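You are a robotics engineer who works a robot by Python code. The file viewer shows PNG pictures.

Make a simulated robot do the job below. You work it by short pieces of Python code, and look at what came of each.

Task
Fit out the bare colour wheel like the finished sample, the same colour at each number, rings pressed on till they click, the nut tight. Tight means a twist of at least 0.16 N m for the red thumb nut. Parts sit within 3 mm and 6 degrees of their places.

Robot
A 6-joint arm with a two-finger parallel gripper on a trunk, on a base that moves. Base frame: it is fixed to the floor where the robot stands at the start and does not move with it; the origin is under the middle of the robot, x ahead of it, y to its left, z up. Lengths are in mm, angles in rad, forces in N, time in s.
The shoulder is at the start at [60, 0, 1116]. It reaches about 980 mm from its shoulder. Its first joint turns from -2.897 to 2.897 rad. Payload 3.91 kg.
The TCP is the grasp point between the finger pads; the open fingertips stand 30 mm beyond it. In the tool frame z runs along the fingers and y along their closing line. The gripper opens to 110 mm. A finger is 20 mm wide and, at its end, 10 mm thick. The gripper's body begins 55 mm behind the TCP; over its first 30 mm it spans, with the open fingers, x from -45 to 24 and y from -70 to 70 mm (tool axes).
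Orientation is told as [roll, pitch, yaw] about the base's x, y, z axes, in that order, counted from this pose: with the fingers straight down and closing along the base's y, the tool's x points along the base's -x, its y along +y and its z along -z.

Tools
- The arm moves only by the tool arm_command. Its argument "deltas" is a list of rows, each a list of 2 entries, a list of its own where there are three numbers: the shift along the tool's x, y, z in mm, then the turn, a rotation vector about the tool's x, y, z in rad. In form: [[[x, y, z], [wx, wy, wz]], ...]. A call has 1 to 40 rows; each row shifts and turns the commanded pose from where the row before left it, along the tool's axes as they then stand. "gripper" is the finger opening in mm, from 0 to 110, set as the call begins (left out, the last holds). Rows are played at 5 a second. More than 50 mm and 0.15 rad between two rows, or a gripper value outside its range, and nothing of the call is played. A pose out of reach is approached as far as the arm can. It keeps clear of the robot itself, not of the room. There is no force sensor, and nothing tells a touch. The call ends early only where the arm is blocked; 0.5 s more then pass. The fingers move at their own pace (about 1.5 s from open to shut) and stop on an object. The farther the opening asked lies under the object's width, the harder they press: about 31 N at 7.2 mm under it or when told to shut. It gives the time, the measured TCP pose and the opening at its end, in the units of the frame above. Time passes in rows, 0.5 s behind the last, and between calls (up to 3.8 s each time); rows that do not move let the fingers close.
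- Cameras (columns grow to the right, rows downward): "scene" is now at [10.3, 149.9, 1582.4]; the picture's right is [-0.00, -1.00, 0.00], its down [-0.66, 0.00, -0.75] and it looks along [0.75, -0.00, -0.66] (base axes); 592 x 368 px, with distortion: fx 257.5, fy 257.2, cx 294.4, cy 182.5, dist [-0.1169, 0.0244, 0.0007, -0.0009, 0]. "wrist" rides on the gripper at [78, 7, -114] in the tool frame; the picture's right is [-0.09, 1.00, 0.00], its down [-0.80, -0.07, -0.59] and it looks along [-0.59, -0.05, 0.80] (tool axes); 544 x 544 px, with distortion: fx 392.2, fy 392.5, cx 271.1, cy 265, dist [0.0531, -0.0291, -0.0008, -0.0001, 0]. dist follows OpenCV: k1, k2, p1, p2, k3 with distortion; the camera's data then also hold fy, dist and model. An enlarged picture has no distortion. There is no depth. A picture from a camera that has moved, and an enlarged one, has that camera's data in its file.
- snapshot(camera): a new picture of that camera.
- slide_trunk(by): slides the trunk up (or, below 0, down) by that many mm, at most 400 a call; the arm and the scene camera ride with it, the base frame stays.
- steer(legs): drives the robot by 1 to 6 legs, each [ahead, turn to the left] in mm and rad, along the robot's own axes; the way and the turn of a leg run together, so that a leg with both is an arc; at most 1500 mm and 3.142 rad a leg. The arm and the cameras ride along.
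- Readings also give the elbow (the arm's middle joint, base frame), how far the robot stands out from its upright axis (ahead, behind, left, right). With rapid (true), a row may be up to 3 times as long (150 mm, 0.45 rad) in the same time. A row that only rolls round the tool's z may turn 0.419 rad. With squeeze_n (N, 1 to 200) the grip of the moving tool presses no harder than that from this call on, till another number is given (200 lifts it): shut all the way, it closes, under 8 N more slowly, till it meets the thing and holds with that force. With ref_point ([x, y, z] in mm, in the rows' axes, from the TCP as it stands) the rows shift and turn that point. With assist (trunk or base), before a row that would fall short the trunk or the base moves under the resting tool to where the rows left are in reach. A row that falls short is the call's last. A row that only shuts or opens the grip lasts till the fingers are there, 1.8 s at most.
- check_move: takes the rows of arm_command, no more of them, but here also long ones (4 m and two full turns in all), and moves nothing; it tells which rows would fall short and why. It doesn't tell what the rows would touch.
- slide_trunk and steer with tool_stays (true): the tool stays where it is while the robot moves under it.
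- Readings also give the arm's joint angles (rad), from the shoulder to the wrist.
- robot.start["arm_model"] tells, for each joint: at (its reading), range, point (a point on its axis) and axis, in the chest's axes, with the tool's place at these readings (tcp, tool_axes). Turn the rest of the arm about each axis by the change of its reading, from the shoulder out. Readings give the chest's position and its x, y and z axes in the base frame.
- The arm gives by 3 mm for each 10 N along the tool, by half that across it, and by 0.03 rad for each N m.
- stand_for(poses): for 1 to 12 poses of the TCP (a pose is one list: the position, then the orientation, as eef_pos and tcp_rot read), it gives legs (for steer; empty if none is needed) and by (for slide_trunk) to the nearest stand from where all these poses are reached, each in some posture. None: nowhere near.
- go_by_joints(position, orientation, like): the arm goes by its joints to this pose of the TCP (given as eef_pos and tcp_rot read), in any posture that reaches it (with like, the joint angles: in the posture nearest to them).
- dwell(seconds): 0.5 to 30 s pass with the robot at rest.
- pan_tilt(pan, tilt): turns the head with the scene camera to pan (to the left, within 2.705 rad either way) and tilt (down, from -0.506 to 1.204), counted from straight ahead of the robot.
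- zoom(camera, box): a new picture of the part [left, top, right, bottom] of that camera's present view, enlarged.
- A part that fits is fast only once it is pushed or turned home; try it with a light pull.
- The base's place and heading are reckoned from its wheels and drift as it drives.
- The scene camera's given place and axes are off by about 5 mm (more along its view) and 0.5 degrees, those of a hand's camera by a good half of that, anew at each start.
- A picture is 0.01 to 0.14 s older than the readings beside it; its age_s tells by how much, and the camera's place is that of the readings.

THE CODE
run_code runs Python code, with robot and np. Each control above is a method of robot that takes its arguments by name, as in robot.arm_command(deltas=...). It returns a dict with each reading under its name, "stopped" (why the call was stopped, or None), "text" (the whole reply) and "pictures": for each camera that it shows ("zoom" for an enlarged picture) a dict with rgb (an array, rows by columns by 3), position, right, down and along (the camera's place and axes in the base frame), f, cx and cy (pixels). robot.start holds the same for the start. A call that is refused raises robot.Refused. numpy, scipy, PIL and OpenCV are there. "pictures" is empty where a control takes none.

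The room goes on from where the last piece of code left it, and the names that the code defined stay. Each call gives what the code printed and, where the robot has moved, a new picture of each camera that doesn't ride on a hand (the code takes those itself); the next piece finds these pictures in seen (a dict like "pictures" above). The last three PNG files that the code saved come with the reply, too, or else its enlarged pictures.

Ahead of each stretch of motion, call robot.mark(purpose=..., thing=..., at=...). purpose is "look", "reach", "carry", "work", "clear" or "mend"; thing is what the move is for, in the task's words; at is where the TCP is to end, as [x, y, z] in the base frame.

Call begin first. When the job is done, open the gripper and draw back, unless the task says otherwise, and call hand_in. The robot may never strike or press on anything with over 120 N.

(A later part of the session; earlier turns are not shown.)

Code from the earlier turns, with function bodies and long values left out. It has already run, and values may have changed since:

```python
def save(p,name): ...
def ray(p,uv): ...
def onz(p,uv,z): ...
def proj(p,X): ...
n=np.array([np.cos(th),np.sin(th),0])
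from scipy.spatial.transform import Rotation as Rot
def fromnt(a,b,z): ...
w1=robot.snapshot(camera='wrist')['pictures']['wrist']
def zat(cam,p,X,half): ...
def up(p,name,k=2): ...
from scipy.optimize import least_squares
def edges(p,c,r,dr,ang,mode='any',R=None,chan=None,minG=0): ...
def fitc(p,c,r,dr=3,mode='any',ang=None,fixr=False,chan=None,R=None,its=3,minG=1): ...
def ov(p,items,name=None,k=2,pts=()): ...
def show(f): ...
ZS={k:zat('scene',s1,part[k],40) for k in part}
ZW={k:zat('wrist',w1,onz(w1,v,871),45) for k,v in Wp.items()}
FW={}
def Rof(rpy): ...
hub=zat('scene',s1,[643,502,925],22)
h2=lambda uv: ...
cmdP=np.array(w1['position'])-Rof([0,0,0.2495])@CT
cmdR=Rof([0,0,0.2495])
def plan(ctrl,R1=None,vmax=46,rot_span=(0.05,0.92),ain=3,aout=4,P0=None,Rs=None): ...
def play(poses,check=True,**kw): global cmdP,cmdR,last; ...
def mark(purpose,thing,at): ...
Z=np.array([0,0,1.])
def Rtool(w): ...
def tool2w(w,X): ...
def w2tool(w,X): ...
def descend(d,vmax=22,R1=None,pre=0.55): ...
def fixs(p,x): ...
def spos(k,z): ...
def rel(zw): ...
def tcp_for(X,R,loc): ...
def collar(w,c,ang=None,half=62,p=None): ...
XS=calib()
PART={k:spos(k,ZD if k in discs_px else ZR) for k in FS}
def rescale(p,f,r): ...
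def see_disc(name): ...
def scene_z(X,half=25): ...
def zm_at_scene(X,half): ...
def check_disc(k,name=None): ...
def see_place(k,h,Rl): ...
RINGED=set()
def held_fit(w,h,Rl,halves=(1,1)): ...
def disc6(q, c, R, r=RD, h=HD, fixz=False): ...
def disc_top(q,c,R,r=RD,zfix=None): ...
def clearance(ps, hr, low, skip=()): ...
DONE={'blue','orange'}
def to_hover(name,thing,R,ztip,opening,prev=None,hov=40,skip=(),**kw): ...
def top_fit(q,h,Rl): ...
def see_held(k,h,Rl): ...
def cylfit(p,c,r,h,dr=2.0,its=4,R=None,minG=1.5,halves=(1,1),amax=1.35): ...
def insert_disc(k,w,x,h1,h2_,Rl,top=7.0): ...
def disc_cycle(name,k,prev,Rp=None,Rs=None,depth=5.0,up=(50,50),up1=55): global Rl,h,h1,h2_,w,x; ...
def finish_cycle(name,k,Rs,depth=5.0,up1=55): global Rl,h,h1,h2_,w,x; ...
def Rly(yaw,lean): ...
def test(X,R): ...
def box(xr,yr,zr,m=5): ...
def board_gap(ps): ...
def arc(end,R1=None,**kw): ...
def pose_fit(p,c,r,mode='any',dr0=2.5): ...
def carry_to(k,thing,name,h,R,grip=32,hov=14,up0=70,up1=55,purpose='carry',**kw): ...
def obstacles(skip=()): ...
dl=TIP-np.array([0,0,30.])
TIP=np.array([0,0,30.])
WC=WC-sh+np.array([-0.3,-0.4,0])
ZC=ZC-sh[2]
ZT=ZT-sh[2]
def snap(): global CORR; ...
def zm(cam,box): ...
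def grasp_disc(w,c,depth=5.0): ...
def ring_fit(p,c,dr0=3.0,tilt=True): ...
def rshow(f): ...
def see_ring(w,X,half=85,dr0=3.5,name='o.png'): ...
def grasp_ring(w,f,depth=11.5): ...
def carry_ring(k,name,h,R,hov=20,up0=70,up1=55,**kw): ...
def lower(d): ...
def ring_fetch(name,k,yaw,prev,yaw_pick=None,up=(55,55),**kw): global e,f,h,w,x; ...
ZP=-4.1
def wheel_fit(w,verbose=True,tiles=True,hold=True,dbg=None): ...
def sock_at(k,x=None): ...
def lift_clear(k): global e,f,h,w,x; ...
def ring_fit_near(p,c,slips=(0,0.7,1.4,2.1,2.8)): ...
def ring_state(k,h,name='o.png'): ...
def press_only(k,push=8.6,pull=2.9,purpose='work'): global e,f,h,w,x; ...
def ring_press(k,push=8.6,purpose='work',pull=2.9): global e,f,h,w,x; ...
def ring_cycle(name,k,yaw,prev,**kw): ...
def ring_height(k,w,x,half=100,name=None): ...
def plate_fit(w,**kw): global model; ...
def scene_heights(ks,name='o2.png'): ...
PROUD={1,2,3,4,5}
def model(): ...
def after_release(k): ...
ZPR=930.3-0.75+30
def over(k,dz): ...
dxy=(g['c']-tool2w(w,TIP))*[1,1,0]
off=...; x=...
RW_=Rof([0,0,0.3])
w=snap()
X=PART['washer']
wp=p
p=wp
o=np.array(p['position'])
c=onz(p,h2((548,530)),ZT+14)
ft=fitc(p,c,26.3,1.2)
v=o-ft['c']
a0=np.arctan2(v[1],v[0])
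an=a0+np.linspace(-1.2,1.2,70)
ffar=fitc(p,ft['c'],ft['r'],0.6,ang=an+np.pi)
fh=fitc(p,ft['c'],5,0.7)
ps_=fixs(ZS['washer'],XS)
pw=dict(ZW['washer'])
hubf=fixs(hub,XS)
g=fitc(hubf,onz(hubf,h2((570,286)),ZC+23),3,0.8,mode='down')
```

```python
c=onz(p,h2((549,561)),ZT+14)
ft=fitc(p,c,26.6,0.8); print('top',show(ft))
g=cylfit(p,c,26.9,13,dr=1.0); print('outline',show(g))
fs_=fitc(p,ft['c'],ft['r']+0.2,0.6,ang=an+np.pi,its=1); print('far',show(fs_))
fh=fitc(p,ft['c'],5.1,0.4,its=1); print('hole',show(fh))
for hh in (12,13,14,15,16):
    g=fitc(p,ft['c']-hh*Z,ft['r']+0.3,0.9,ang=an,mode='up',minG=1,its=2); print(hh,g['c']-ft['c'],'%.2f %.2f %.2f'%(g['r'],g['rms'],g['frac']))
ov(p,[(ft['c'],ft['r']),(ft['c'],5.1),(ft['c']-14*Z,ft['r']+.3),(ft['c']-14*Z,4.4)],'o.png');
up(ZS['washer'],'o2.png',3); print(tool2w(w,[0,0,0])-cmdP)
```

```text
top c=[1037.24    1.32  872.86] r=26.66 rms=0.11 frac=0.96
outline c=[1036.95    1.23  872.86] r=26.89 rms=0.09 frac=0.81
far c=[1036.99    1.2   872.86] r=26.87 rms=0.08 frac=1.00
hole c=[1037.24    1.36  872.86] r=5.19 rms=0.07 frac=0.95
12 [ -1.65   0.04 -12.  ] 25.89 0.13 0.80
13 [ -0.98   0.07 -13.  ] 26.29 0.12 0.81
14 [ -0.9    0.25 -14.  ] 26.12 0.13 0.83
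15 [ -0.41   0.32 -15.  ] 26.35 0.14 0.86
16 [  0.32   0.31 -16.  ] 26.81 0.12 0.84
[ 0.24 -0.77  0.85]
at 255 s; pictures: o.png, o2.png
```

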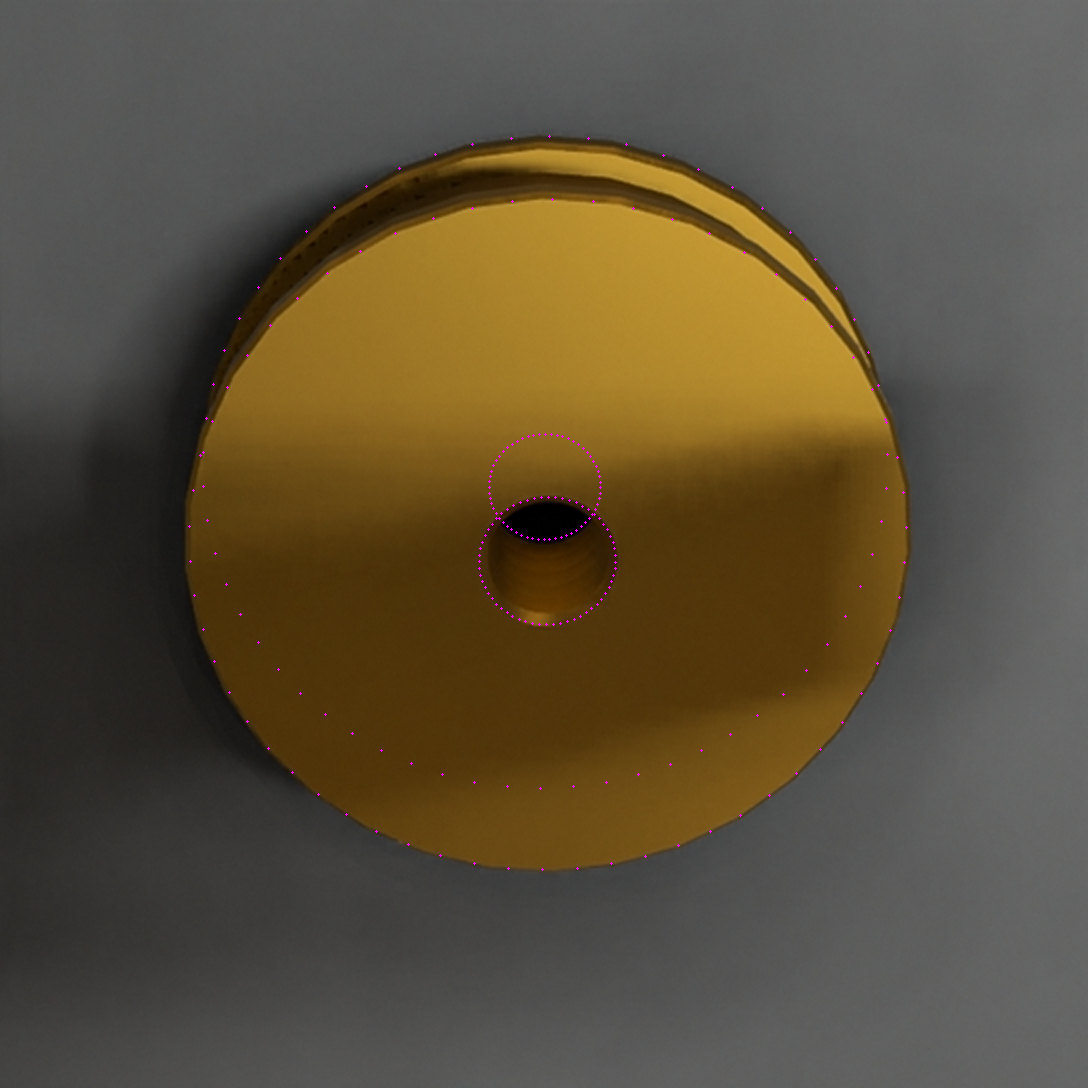

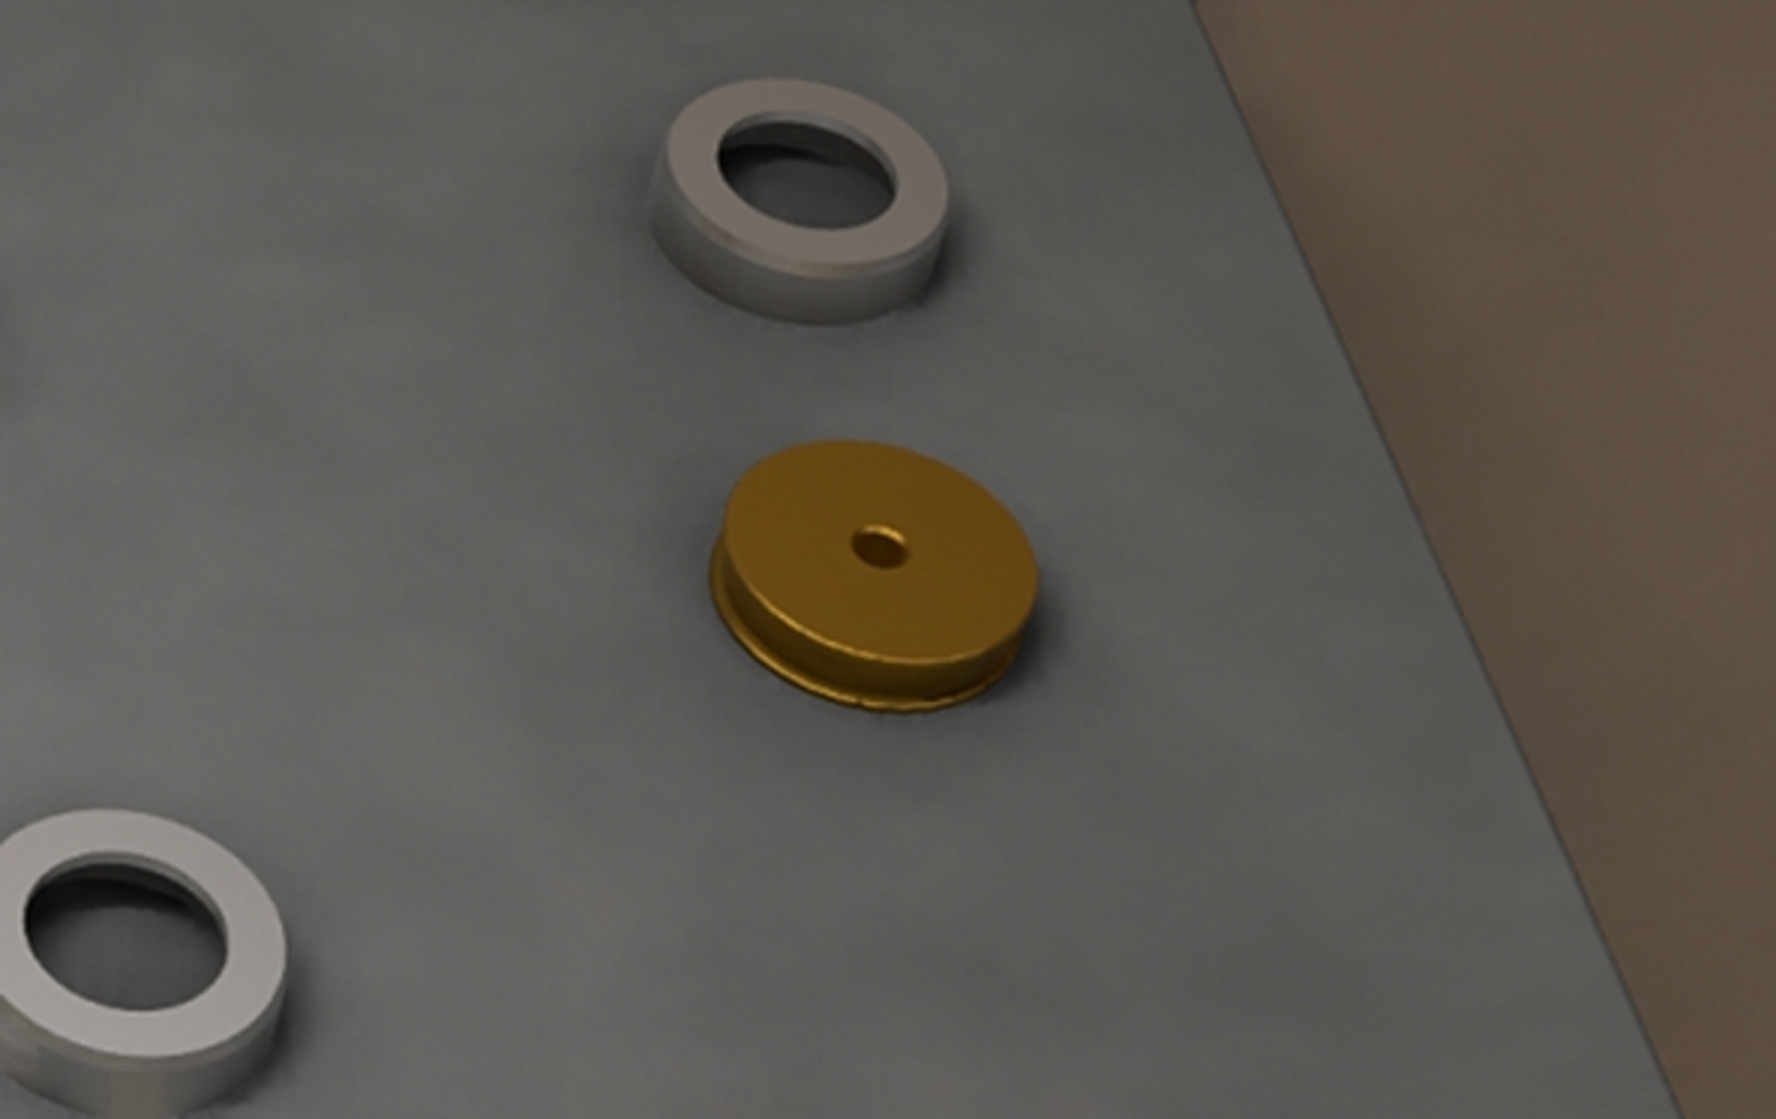

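```python
RP,HP=26.98,13.0
def pulley_fit(w,X,half=105,name='o.png',dr=2.0):
    p=zat('wrist',w,X,half); g=cylfit(p,X,RP,HP,dr=dr,its=5); c=rescale(p,g,RP)+0.3*Z
    fh=fitc(p,c,5.2,0.5,its=2,fixr=True); print('pulley',show(g),'top',c,'hole',fh['c']-c,'%.2f'%fh['frac'])
    ov(p,[(c,RP-0.3),(c-13.3*Z,RP),(c,5.2)],name,k=1); return c,g
c,g=pulley_fit(w,ft['c'],82,dr=1.0)
d=np.r_[c[:2],c[2]-12.5]-tool2w(w,TIP); print(d)
play(descend(d)); w=snap(); c,g=pulley_fit(w,c); h=w2tool(w,c); print(h-TIP)
assert abs(h[0])<3 and abs(h[1])<3 and 10.5<30-h[2]<14
r=play([(cmdP,cmdR)],gripper=44); assert r['gripper_width']>46
h[1]=0; STUD=23.6
end=tcp_for(WC+Z*(STUD+8+14),RW_,h); DONE.add('washer_'); PARTW=PART.pop('washer')
ps=arc(end,RW_,up0=80,up1=35,via=-n*60); print(clearance(ps,36,2))
mark('carry','brass pulley',end-35.7*Z); r=play(ps); assert r['gripper_width']>46
w=snap(); x,nin=wheel_fit(w); c,g=pulley_fit(w,tool2w(w,h)); h=w2tool(w,c); print(h,c-sock_at(0,x)); save(w,'o2.png')
```

```text
pulley c=[1036.97    1.23  872.86] r=26.90 rms=0.09 frac=0.79 top [1037.21    1.29  872.6 ] hole [0.15 0.11 0.  ] 0.69
[  2.27   1.59 -47.61]
t=256.8 rows=4 pos=[1035.9    1.4  891.3] err=[-1.17 -0.72  2.05] rerr(mrad)=[-0.29  0.96 -2.  ] w=72.4 
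pulley c=[1035.67    2.5   872.6 ] r=26.86 rms=0.10 frac=0.78 top [1036.02    2.59  872.28] hole [-0.1   0.18  0.  ] 0.79
[ -0.27  -0.61 -11.35]
t=258.0 rows=1 pos=[1036.     1.7  891.7] err=[-1.07 -0.42  2.45] rerr(mrad)=[ 1.62  1.54 -2.  ] w=49.4 
gap to sample 146
7.251904322696419
t=261.9 rows=18 pos=[644.1 492.9 986.2] err=[-1.68 -1.24  2.19] rerr(mrad)=[-0.59  1.91 -2.  ] w=43.7 
Traceback (most recent call last):
  File "code94", line 14, in <module>
    mark('carry','brass pulley',end-35.7*Z); r=play(ps); assert r['gripper_width']>46
                                                                ^^^^^^^^^^^^^^^^^^^^^
AssertionError
at 262 s; pictures: scene, o.png
```

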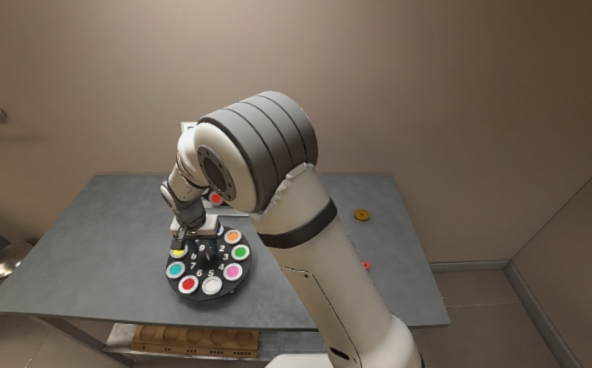

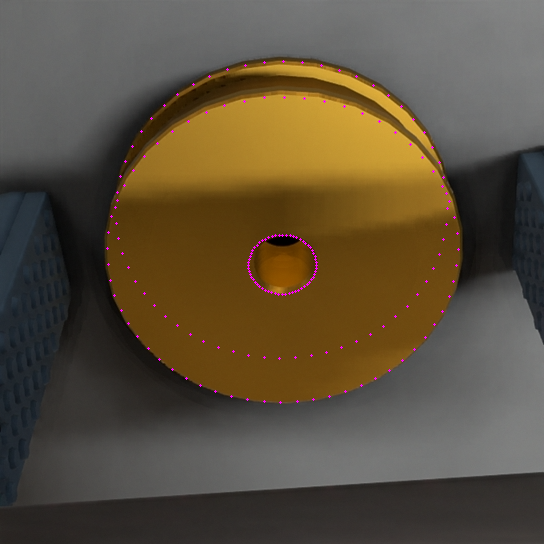

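```python
s=robot.snapshot(camera='scene')['pictures']['scene']; X=onz(fixs(s,XS),(362,214.5),ZT+14); ps_=scene_z(X,25)
g=fitc(ps_,X,27,4); print(show(g)); ov(ps_,[(g['c'],g['r'])],'o.png'); PW=g['c']
w=snap(); x,nin=wheel_fit(w,hold=False); save(w,'o2.png')
```

```text
c=[975.76  65.36 872.86] r=26.94 rms=0.11 frac=0.96
wheel [-0.24 -0.44 -0.34] rot(mrad) [ 0.76 -1.35  5.42] rms 0.086 {0: (750, 761), 1: (30, 33), 2: (12, 12), 3: (220, 220), 4: (220, 220), 5: (43, 43), 6: (32, 32), 7: (169, 169), 8: (193, 193), 9: (15, 15), 10: (107, 142)}
at 262 s; pictures: o.png, o2.png
```

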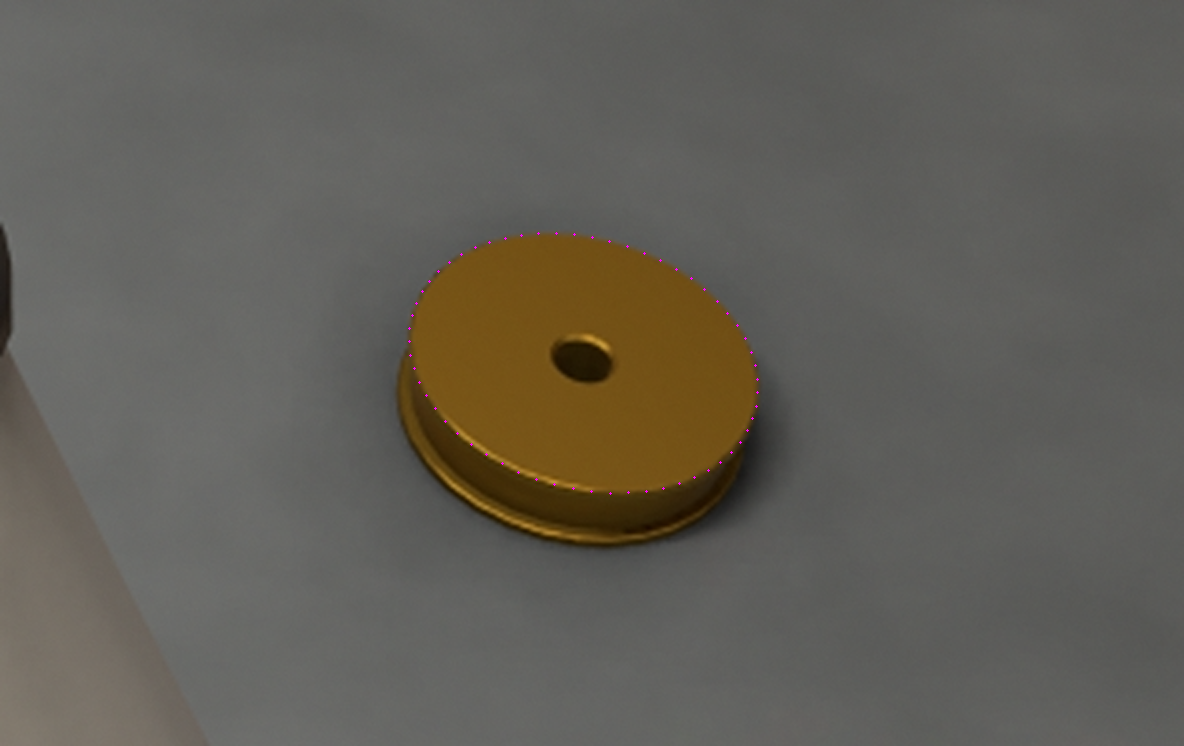

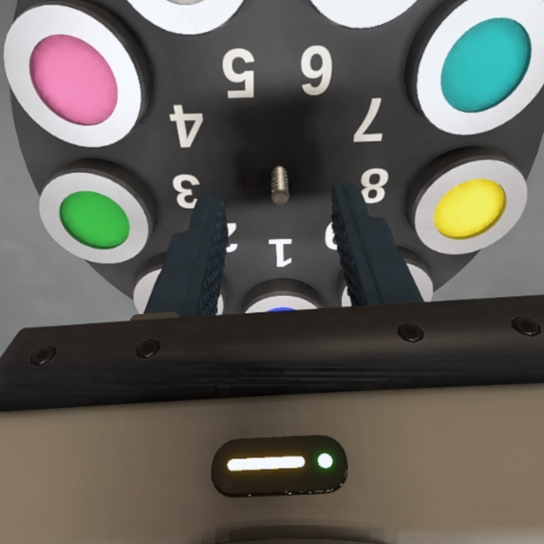

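```python
p=zat('wrist',w,sock_at(0,x)+STUD*Z,46); g=fitc(p,sock_at(0,x)+STUD*Z,3,0.9); print('stud top',show(g),g['c']-sock_at(0,x)); ov(p,[(g['c'],g['r']),(sock_at(0,x)+ZP*Z,4)],'o3.png',k=1)
end=tcp_for(np.r_[PW[:2],ZT+4+42],RW_,TIP); ps=arc(end,RW_,up0=15,up1=60)
mark('mend','brass pulley',end-42*Z); play(ps,gripper=72)
w=snap(); c,g=pulley_fit(w,PW,85,dr=3.0); assert g['frac']>0.6
d=np.r_[c[:2],c[2]-10.0]-tool2w(w,TIP); print(d); assert np.linalg.norm(d[:2])<8
play(descend(d)); w=snap(); c,g=pulley_fit(w,c); h=w2tool(w,c); print(h-TIP)
assert abs(h[0])<3 and abs(h[1])<3 and 8<30-h[2]<12
r=play([(cmdP,cmdR)],gripper=0)
w=snap(); h[1]=0; c,g=pulley_fit(w,tool2w(w,h)); h=w2tool(w,c); print(h-TIP)
up(zat('wrist',w,c,105),'o.png'); up(scene_z(c,22),'o2.png')
```

```text
stud top c=[646.11 493.97 943.02] r=2.97 rms=0.07 frac=0.89 [ 0.31  0.18 23.6 ]
gap to sample 127
t=265.6 rows=16 pos=[975.6  64.2 934.1] err=[-0.16 -1.16 -0.76] rerr(mrad)=[ 1.32  2.5  -2.  ] w=72.5 
pulley c=[975.85  67.78 872.86] r=26.54 rms=0.08 frac=0.72 top [977.14  68.15 870.19] hole [-0.18  0.05  0.  ] 0.73
[  2.5    3.23 -45.07]
t=266.6 rows=4 pos=[976.4  68.9 891.1] err=[-1.86  0.31  1.31] rerr(mrad)=[ 1.69  4.71 -3.01] w=72.5 
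pulley c=[977.39  66.64 870.19] r=27.23 rms=0.10 frac=0.81 top [976.69  66.46 871.74] hole [-0.08  0.17  0.  ] 0.78
[  0.94  -0.38 -11.45]
t=267.8 rows=1 pos=[977.3  67.8 889.5] err=[-0.96 -0.79 -0.29] rerr(mrad)=[-0.53  5.07  2.  ] w=48.2 
pulley c=[974.96  67.74 871.64] r=26.98 rms=0.10 frac=0.78 top [974.96  67.74 871.96] hole [-0.1  0.2  0. ] 0.81
[  1.6   -0.21 -11.76]
at 268 s; pictures: scene, o3.png, o.png, o2.png
```

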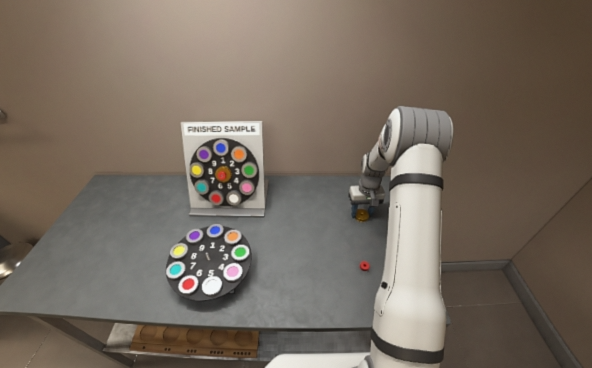

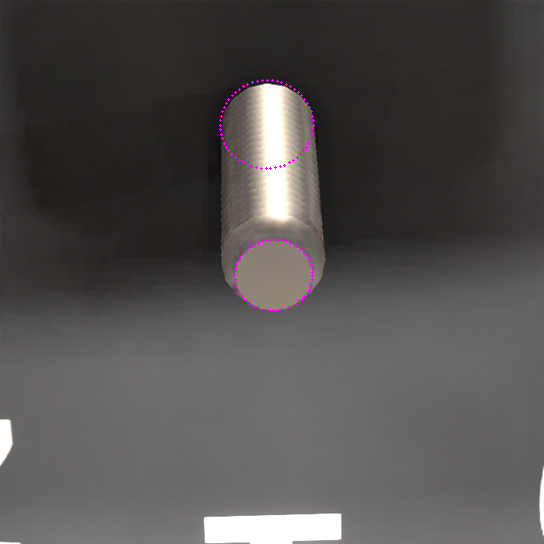

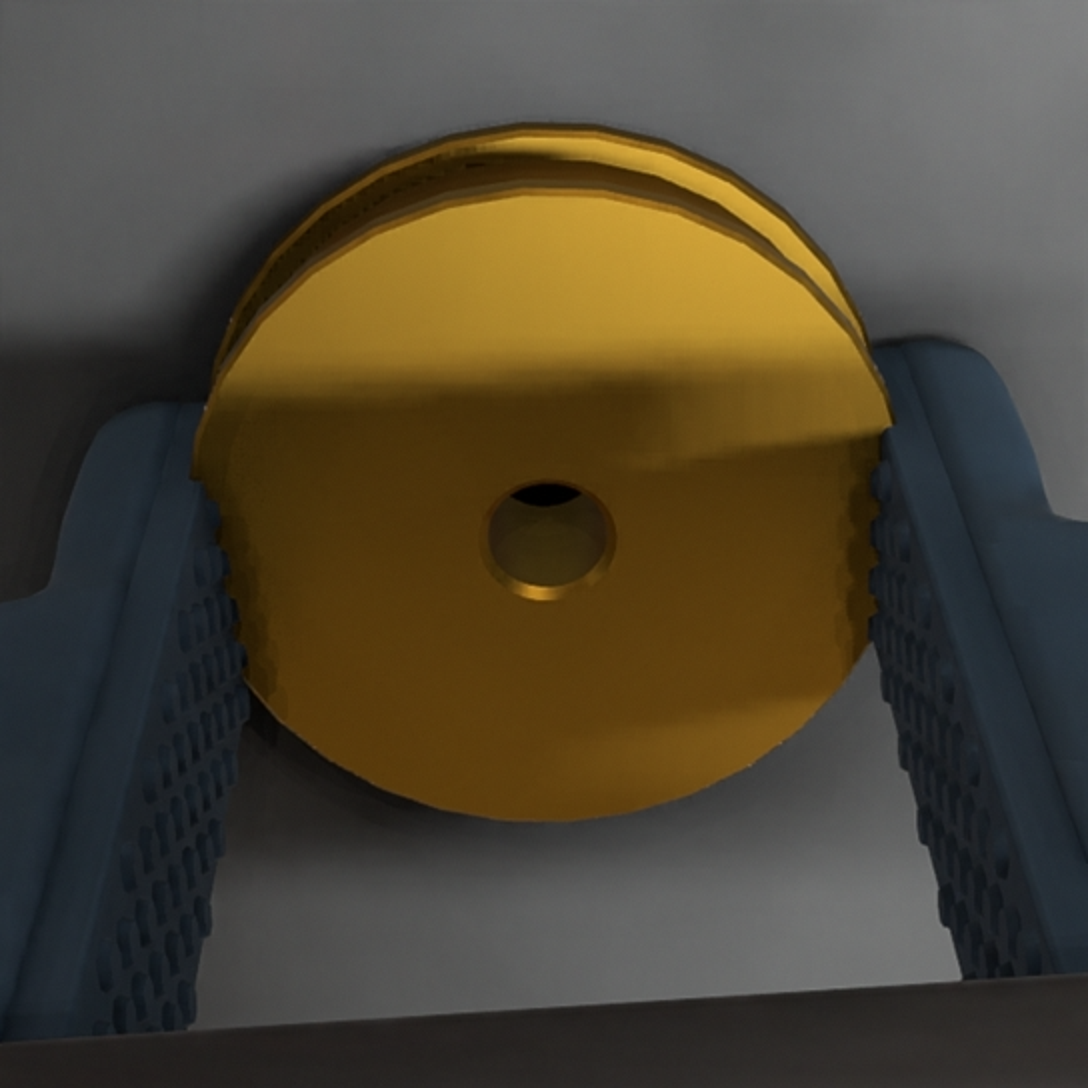

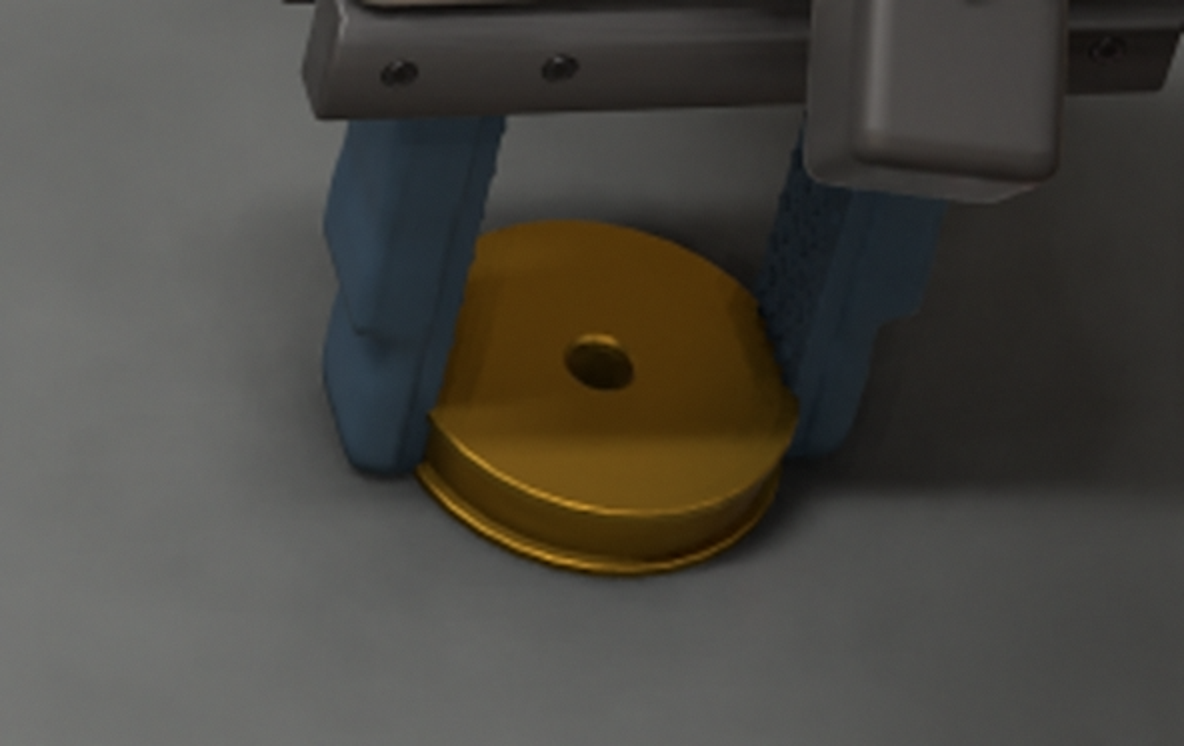

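```python
end=tcp_for(WC+Z*(STUD+8+14),RW_,h)
mark('carry','brass pulley',end-35.7*Z)
u=(end-cmdP)*[1,1,0]; u/=np.linalg.norm(u)
r=play([(cmdP+3*Z,cmdR),(cmdP+10*Z,cmdR),(cmdP+19*Z+u*2,cmdR),(cmdP+25*Z+u*5,cmdR)])
w=snap(); c,g=pulley_fit(w,tool2w(w,h)); h1=w2tool(w,c); print(h1-h)
```

```text
t=269.0 rows=4 pos=[975.4  71.7 916. ] err=[ 0.21 -0.84  1.21] rerr(mrad)=[-0.82  6.03  2.  ] w=48.2 
pulley c=[972.32  70.85 897.74] r=26.70 rms=0.10 frac=0.89 top [973.11  71.05 896.62] hole [-0.31 -0.1   0.  ] 0.88
[-0.92  0.19  1.11]
at 269 s; pictures: scene, o.png
```

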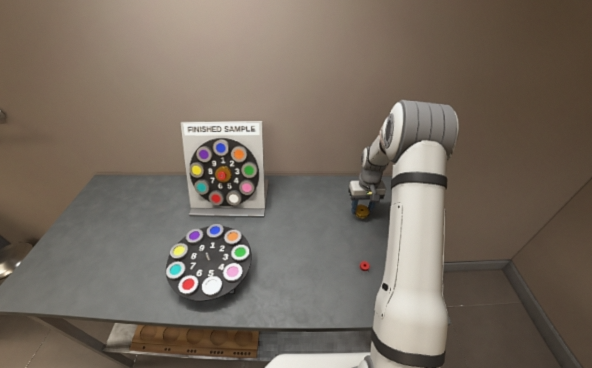

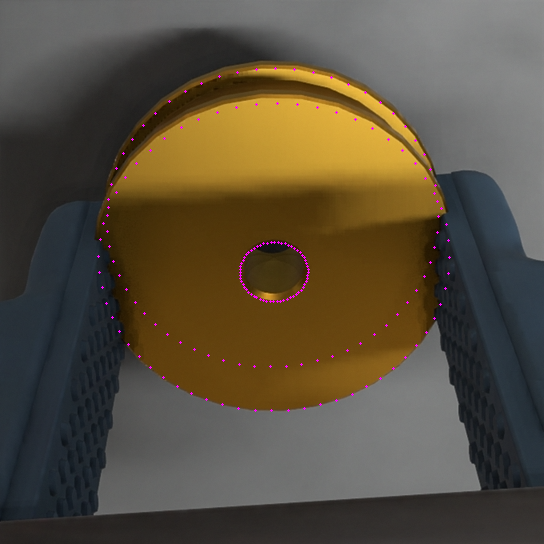

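```python
def pulley_fit2(w,X,name='o.png'):
    p=zat('wrist',w,X,105); o=np.array(p['position']); x=np.r_[X,0,0]
    Rm=lambda x:Rot.from_rotvec([x[3],x[4],0]).as_matrix()
    v=o-X; a0=np.arctan2(v[1],v[0]); a=np.linspace(-1.0,1.0,70)
    for it,dr in enumerate((1.2,0.6,0.35)):
        D=[];Rr=[];Hh=[];Gp=[]
        for gi,(rr,hh,an_,mode) in enumerate(((26.98,0.3,a0+np.pi+a,'any'),(26.62,0,a0+a,'down'),(5.2,0,np.linspace(0,2*np.pi,50,endpoint=False),'any'))):
            Q,g=edges(p,x[:3]-hh*Rm(x)[:,2],rr,min(dr,0.5) if gi==2 else dr,an_,mode,Rm(x),None,1.5); D+=list(Q-o);Rr+=[rr]*len(Q);Hh+=[hh]*len(Q);Gp+=[gi]*len(Q)
        D=np.array(D);Rr=np.array(Rr);Hh=np.array(Hh);Gp=np.array(Gp)
        def res(x):
            ax=Rm(x)[:,2]; C=x[:3]-Hh[:,None]*ax; Q=o+D*(((C-o)@ax)/(D@ax))[:,None]; return np.linalg.norm(Q-C,axis=1)-Rr
        for sc in (0.3,0.1): x=least_squares(lambda x:np.r_[res(x),np.tile(x[3:]*2,100)],x,loss='cauchy',f_scale=sc,x_scale=[1,1,1,.03,.03]).x
    e=res(x); print('pulley in tool',w2tool(w,x[:3]),'tilt',np.degrees(x[3:]),[(round(float(np.median(e[Gp==i])),2),round(float(np.median(np.abs(e[Gp==i]))),2),int((Gp==i).sum())) for i in range(3)])
    ov(p,[(x[:3],26.62,Rm(x)),(x[:3],5.2,Rm(x))],name,k=1); return x[:3]
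c=pulley_fit2(w,tool2w(w,h)); h=w2tool(w,c)
end=tcp_for(WC+Z*(STUD+8+14),RW_,h)
ps=plan([cmdP+u*30+25*Z,fromnt(860,40,1000),end+25*Z-u*90,end+15*Z,end],vmax=38,ain=3); print(clearance(ps,36,3),board_gap(ps)); assert clearance(ps,36,3)>5 and board_gap(ps)>20
r=play(ps); assert r['gripper_width']>45
w=snap(); x,nin=wheel_fit(w); c=pulley_fit2(w,tool2w(w,h)); h=w2tool(w,c); print(c-sock_at(0,x))
```

```text
pulley in tool [ 2.37  0.03 17.16] tilt [-0.02  0.27] [(-0.01, 0.03, 70), (0.0, 0.03, 70), (-0.01, 0.04, 50)]
4.763047781786099 124.45669087195972
Traceback (most recent call last):
  File "code98", line 17, in <module>
    ps=plan([cmdP+u*30+25*Z,fromnt(860,40,1000),end+25*Z-u*90,end+15*Z,end],vmax=38,ain=3); print(clearance(ps,36,3),board_gap(ps)); assert clearance(ps,36,3)>5 and board_gap(ps)>20
                                                                                                                                            ^^^^^^^^^^^^^^^^^^^^^^^^^^^^^^^^^^^^^^^^^
AssertionError
at 269 s; pictures: o.png
```

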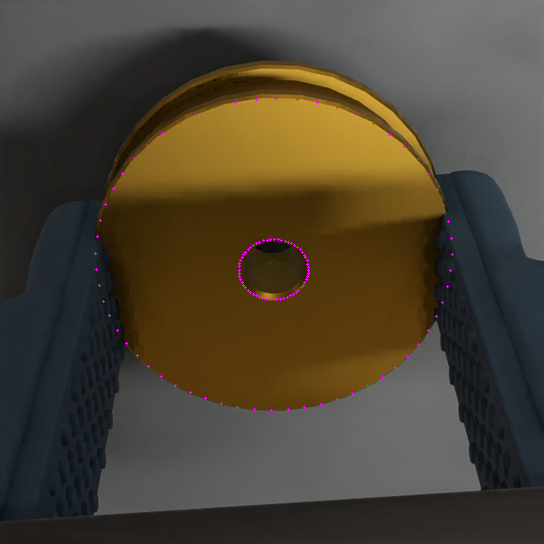

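```python
r=play(ps); assert r['gripper_width']>45
w=snap(); x,nin=wheel_fit(w); c=pulley_fit2(w,tool2w(w,h)); h=w2tool(w,c); print(c-sock_at(0,x))
```

```text
t=273.1 rows=18 pos=[647.4 493.2 983. ] err=[-0.92 -1.69  0.47] rerr(mrad)=[-0.82  6.03  2.  ] w=48.2 
wheel [-0.22  0.44 -0.12] rot(mrad) [ 1.5  -0.94  4.72] rms 0.081 {0: (601, 608), 1: (25, 33), 2: (11, 11), 3: (219, 220), 4: (179, 179), 5: (30, 30), 6: (26, 26), 7: (163, 163), 8: (193, 194), 9: (11, 11), 10: (80, 110)}
pulley in tool [ 3.4   0.07 15.81] tilt [-0.15  0.32] [(-0.03, 0.05, 70), (0.03, 0.04, 65), (-0.08, 0.21, 50)]
[-1.6  -0.72 47.79]
at 273 s; pictures: scene, o.png
```

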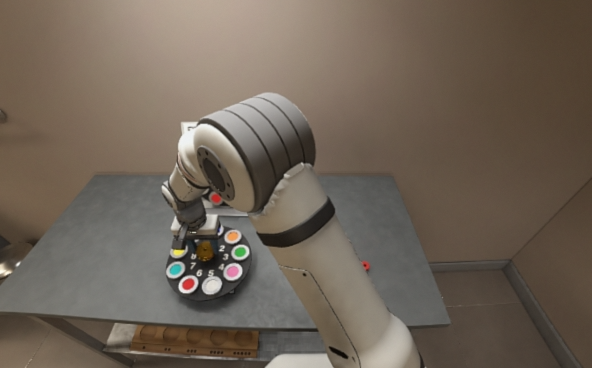

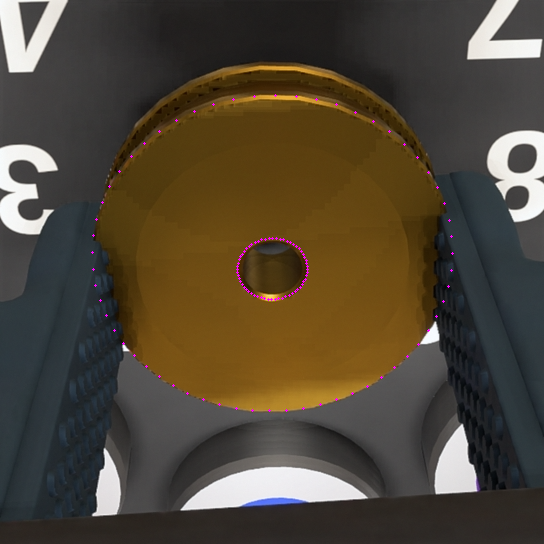

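```python
h=np.array([2.37,0.03,17.16]); X=tool2w(w,h); p=zat('wrist',w,X,105); v=np.array(p['position'])-X; a0=np.arctan2(v[1],v[0])
g=fitc(p,X-0.3*Z,26.98,0.6,ang=a0+np.pi+np.linspace(-1,1,60),fixr=True); print(g['c']-X,g['frac'])
d=sock_at(0,x)+np.array([0.1,0.05,STUD+14-5])-X; print(d)
play(lower(d))
w=snap(); x,nin=wheel_fit(w); X=tool2w(w,h); p=zat('wrist',w,X,105)
g=fitc(p,X-0.3*Z,26.98,0.8,ang=a0+np.pi+np.linspace(-1,1,60),fixr=True); print(g['c']-X,g['frac'],X-sock_at(0,x)); save(p,'o.png')
```

```text
[-0.08 -0.07 -0.3 ] 1.0
[  0.71   0.5  -13.84]
t=274.5 rows=4 pos=[646.2 494.8 969.2] err=[-2.83 -0.59  0.51] rerr(mrad)=[-0.53  5.07  2.  ] w=48.2 
wheel [ 0.18  0.63 -0.62] rot(mrad) [ 2.92 -0.78  7.32] rms 0.080 {0: (594, 609), 2: (11, 11), 3: (220, 220), 4: (155, 155), 5: (32, 32), 6: (27, 27), 7: (134, 134), 8: (157, 157), 9: (4, 4), 10: (56, 65)}
[-0.1  -0.04 -0.3 ] 0.95 [-0.44  0.07 33.2 ]
at 275 s; pictures: scene, o.png
```

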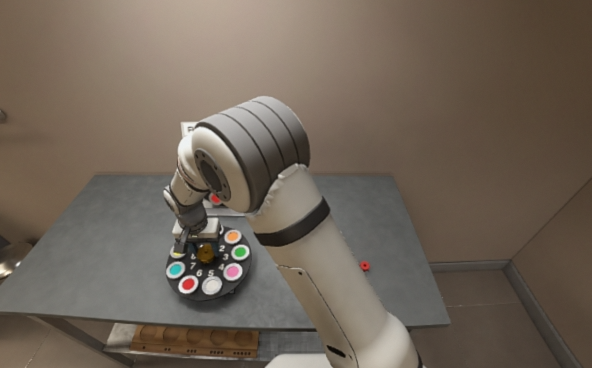

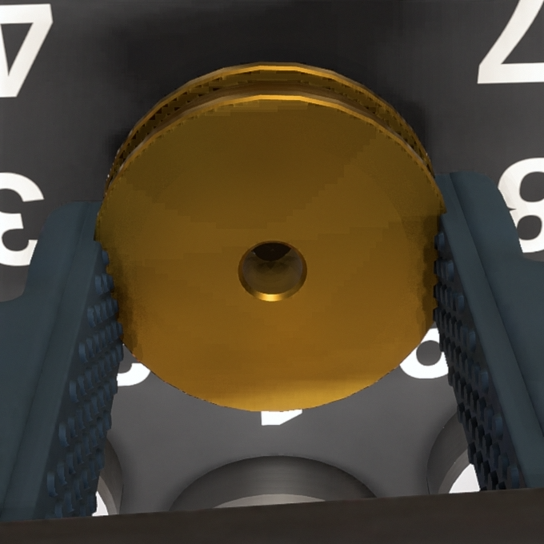

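```python
d=sock_at(0,x)+np.array([0.05,0.05,9.7])-X; print(d)
play(lower(d))
w=snap(); x,nin=wheel_fit(w); X=tool2w(w,h); p=zat('wrist',w,X,105)
g=fitc(p,X-0.3*Z,26.98,0.8,ang=a0+np.pi+np.linspace(-1,1,60),fixr=True); print(g['c']-X,g['frac'],X-sock_at(0,x)); save(p,'o.png')
g=fitc(p,sock_at(0,x)+STUD*Z,3,0.9); print('stud',g['c']-sock_at(0,x),g['r'],g['frac'])
```

```text
[  0.49  -0.02 -23.5 ]
t=275.6 rows=4 pos=[647.8 494.3 947. ] err=[-1.72 -1.07  1.82] rerr(mrad)=[-0.82  6.03  2.  ] w=48.2 
wheel [-0.24  0.49 -1.09] rot(mrad) [-0.07 -2.18  3.86] rms 0.082 {0: (654, 660), 3: (189, 189), 4: (121, 121), 5: (34, 34), 6: (29, 29), 7: (104, 104), 8: (69, 70), 10: (11, 22)}
[-0.1   0.01 -0.3 ] 1.0 [-0.26  0.08 10.88]
stud [ 0.26  0.17 23.6 ] 2.986828329019007 0.9666666666666667
at 276 s; pictures: scene, o.png
```

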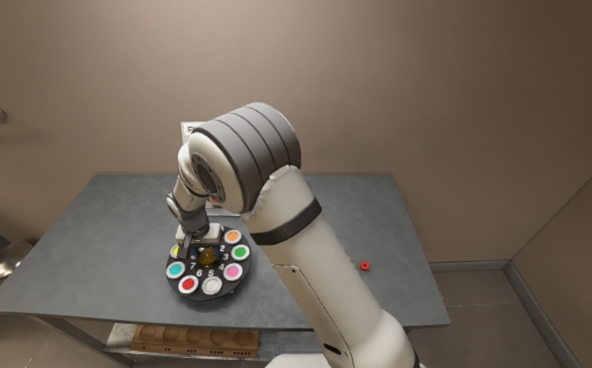

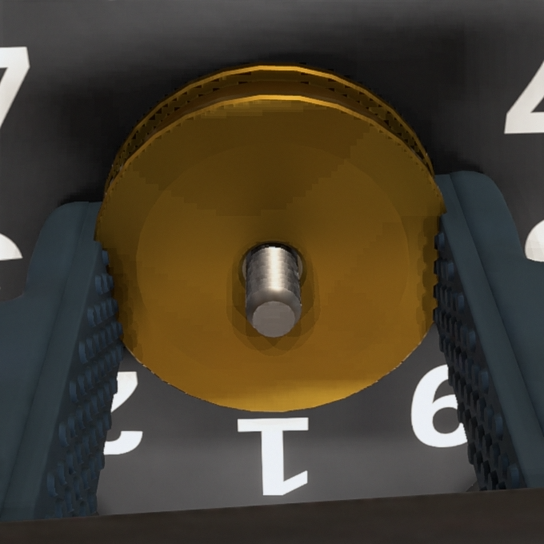

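```python
mark('clear','brass pulley',cmdP+30*Z); play([(cmdP,cmdR)],gripper=64)
w=snap(); x,nin=wheel_fit(w); X=sock_at(0,x)+10.2*Z; p=zat('wrist',w,X,105)
g=fitc(p,X,26.98,1.2,ang=a0+np.pi+np.linspace(-1.3,1.3,80)); print('pulley top',show(g),rescale(p,g,26.98)+0.3*Z-sock_at(0,x)); save(p,'o3.png')
DONE.add('washer'); RN_=Rof([0,0,2.1]); PART['nut']=spos('nut',ZT+15)
to_hover('nut','red thumb nut',RN_,ZT+4,64,prev=None,up0=75,up1=55,hov=42)
w=snap(); p=zat('wrist',w,PART['nut'],48); up(p,'o.png'); pn=p
ps_=scene_z(WC+12*Z,22); up(ps_,'o2.png')
g=fitc(ps_,WC+10*Z,26.98,1.5); d_=g['c']-ps_['position']; s_=((WC-g['c'])[:2]@d_[:2])/(d_[:2]@d_[:2]); print('pulley by head',show(g),g['c']+s_*d_-WC)
```

```text
t=276.4 rows=1 pos=[646.4 494.5 948. ] err=[-3.12 -0.87  2.82] rerr(mrad)=[ 2.21 -0.36  3.  ] w=63.9 
wheel [-0.25  1.17  0.93] rot(mrad) [-0.07 -2.02  4.91] rms 0.082 {0: (646, 651), 3: (168, 168), 4: (122, 122), 5: (34, 34), 6: (31, 31), 7: (105, 105), 8: (40, 42), 10: (9, 25)}
pulley top c=[645.11 495.39 930.89] r=26.78 rms=0.08 frac=1.00 [-0.11  0.15  9.49]
gap to sample 190
t=280.6 rows=18 pos=[762.9  41.3 936.4] err=[-2.55 -2.08  1.54] rerr(mrad)=[0.2 3.6 6. ] w=63.9 
pulley by head c=[645.92 494.13 929.76] r=26.61 rms=0.07 frac=0.91 [-0.02  0.02  9.79]
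at 281 s; pictures: scene, o3.png, o.png, o2.png
```

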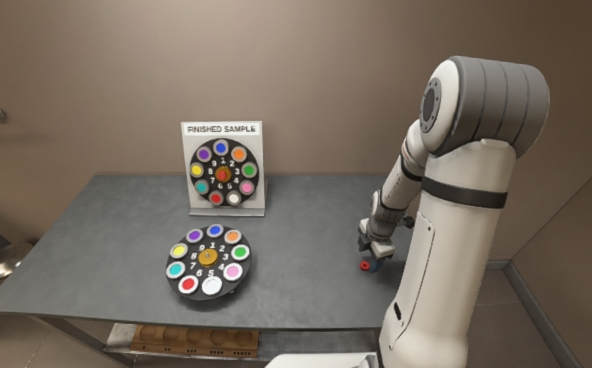

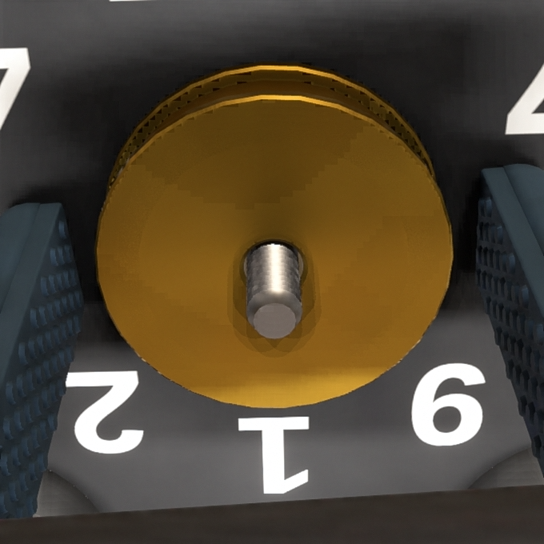

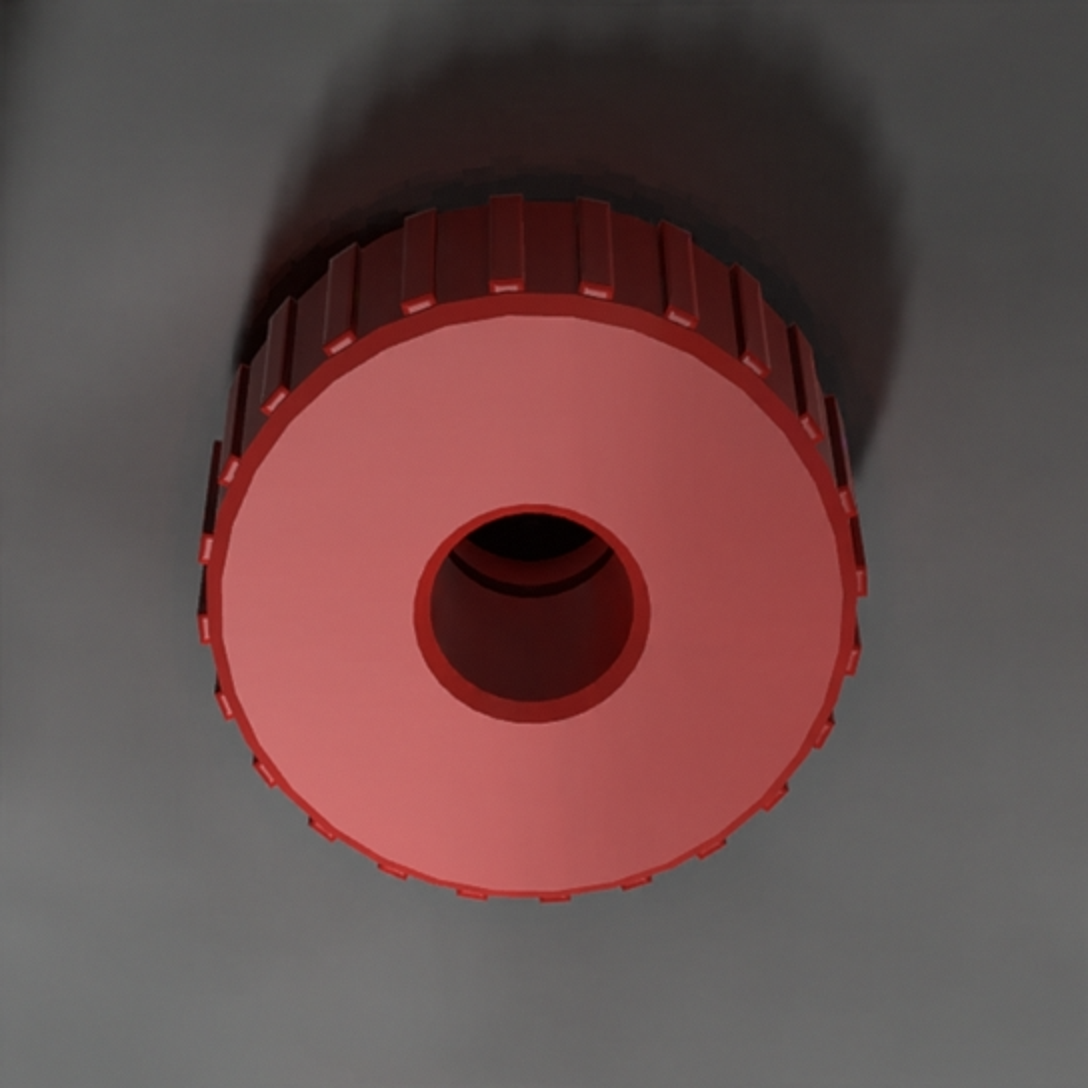

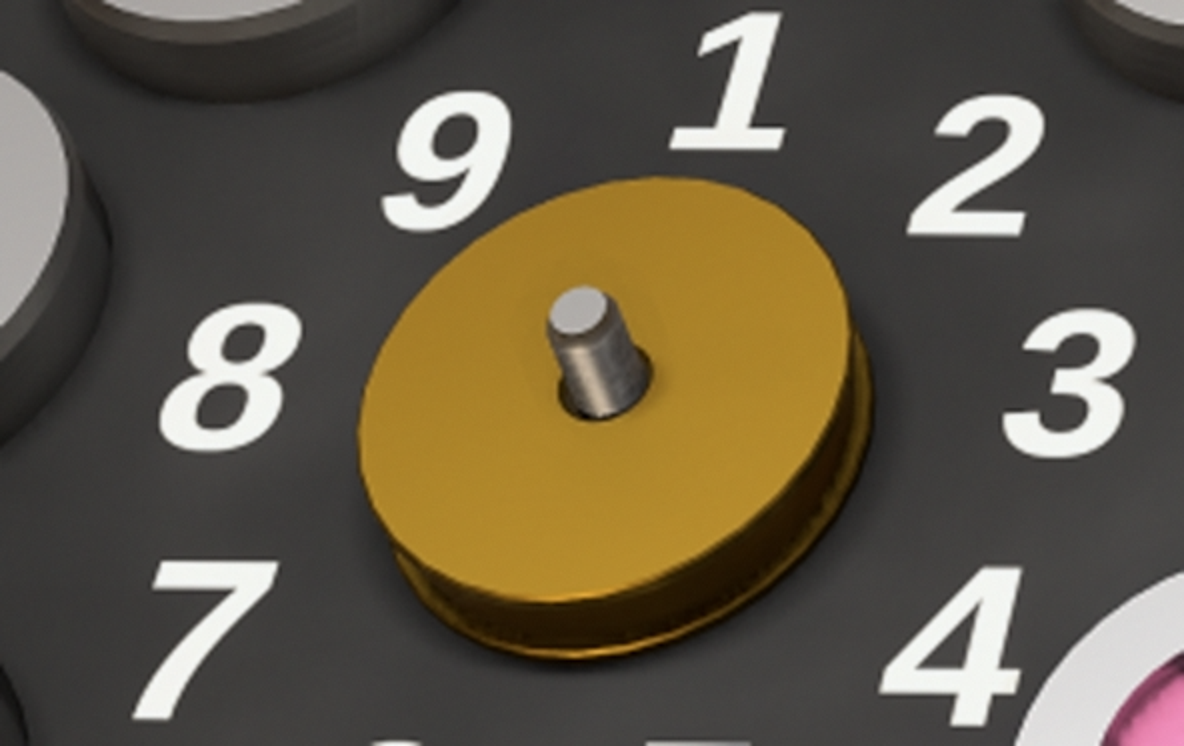

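```python
p=pn; o=np.array(p['position'])
for z in (14,):
    c=onz(p,h2((532,613)),ZT+z); fo=fitc(p,c,13.2,0.5,mode='down',its=2); fi=fitc(p,c,5.0,0.4,mode='up',its=2); print(show(fo),show(fi))
c0=fo['c']; v=o-c0; a0=np.arctan2(v[1],v[0])
# height: where the near ribs' top and foot rays meet the rib radius
def on_cyl(uv,r):
    d=ray(p,uv)[0]; oc=(o-c0)[:2]; A=d[:2]@d[:2];B=2*oc@d[:2];C=oc@oc-r*r; s=(-B-np.sqrt(B*B-4*A*C))/(2*A); return o+s*d-c0
print('rib top',on_cyl(h2((507,281)),14.3),'rib foot',on_cyl(h2((505,195)),14.3),'body foot',on_cyl(h2((550,201)),13.9))
print('width',np.linalg.norm(onz(p,h2((198,590)),c0[2]-1)-onz(p,h2((865,575)),c0[2]-1)))
pw=dict(ZW['nut']); pw['position']=np.array(pw['position'])-Rtool(w1)@dl
for z in (13,14,15):
    X=onz(pw,proj(ZW['nut'],FW['nut']['c']),ZT+z); a=fitc(pw,X,13.2,0.6,mode='down',its=2); b=fitc(pw,X,5,0.6,mode='up',its=2); print('far wrist',z,a['r'],b['r'],' near',fo['r']*(o[2]-ZT-z)/(o[2]-c0[2]))
print(tool2w(w,[0,0,0])-cmdP)
sn=fixs(ZS['nut'],XS); g=fitc(sn,spos('nut',ZT+14),5,1,mode='up'); print('scene hole',show(g))
```

```text
c=[764.26  47.11 872.86] r=13.57 rms=0.02 frac=1.00 c=[764.25  47.13 872.86] r=5.17 rms=0.02 frac=0.81
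rib top [  7.12 -12.4   -2.06] rib foot [  7.2  -12.36 -12.36] body foot [  5.24 -12.88 -12.67]
width 29.231851791609397
far wrist 13 13.345965374523427 5.077927388969514  near 13.645554173005573
far wrist 14 13.318482764680532 5.067469776665359  near 13.57045139059383
far wrist 15 13.291000219067195 5.057011855777083  near 13.495348608182084
[-1.43 -0.35  2.64]
scene hole c=[766.05  43.2  872.86] r=4.41 rms=0.09 frac=0.97
at 281 s; pictures: none, as the robot has not moved
```

```python
RN,RNH=13.27,5.05
def nut_fit(w,X,half=60,name='o.png',dr0=1.5):
    p=zat('wrist',w,X,half); o=np.array(p['position']); x=np.r_[X,0,0]; ang=np.linspace(0,2*np.pi,120,endpoint=False)
    Rm=lambda x:Rot.from_rotvec([x[3],x[4],0]).as_matrix()
    for it,dr in enumerate((dr0,0.7,0.35,0.25)):
        D=[];Rr=[]
        for rr,mode in ((RN,'down'),(RNH,'up')):
            Q,g=edges(p,x[:3],rr,dr,ang,mode if it<2 else 'any',Rm(x),None,0.8); D+=list(Q-o); Rr+=[rr]*len(Q)
        D=np.array(D);Rr=np.array(Rr)
        def res(x):
            ax=Rm(x)[:,2]; Q=o+D*(((x[:3]-o)@ax)/(D@ax))[:,None]; return np.linalg.norm(Q-x[:3],axis=1)-Rr
        for sc in ((0.6,0.2) if it==0 else (0.15,0.05)): x=least_squares(lambda x:np.r_[res(x),np.tile(x[3:]*(6 if it<2 else 0.3),100)],x,loss='cauchy',f_scale=sc,x_scale=[1,1,1,.03,.03]).x
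    e=res(x); inl=np.abs(e)<0.08
    print('nut',x[:3],'in tool',w2tool(w,x[:3]),'tilt',np.degrees(x[3:]),'frac %.2f'%(inl.sum()/240))
    if name: ov(p,[(x[:3],RN,Rm(x)),(x[:3],RNH,Rm(x))],name,k=1)
    return dict(c=x[:3],R=Rm(x),tilt=np.degrees(x[3:]),frac=inl.sum()/240,p=p)
f=nut_fit(w,rescale(p,fo,RN),48); c=f['c']
d=np.r_[c[:2],c[2]-10.5]-tool2w(w,TIP); print(d,cmdP+d)
play(descend(d),gripper=42); w=snap(); f=nut_fit(w,c,dr0=2.5); h=w2tool(w,f['c']); print(h-TIP)
```

```text
nut [765.1   45.39 876.99] in tool [-1.25 -2.2  60.51] tilt [ 0.02 -0.17] frac 1.00
[  1.16   2.28 -41.01] [766.62  45.66 893.86]
t=281.7 rows=3 pos=[764.3  44.4 894.4] err=[-2.32 -1.26  0.54] rerr(mrad)=[0.2 3.6 6. ] w=41.9 
nut [764.53  45.19 875.98] in tool [ 0.68 -0.12 19.92] tilt [0.09 0.14] frac 0.90
[  0.68  -0.12 -10.08]
at 282 s; pictures: scene, o.png
```

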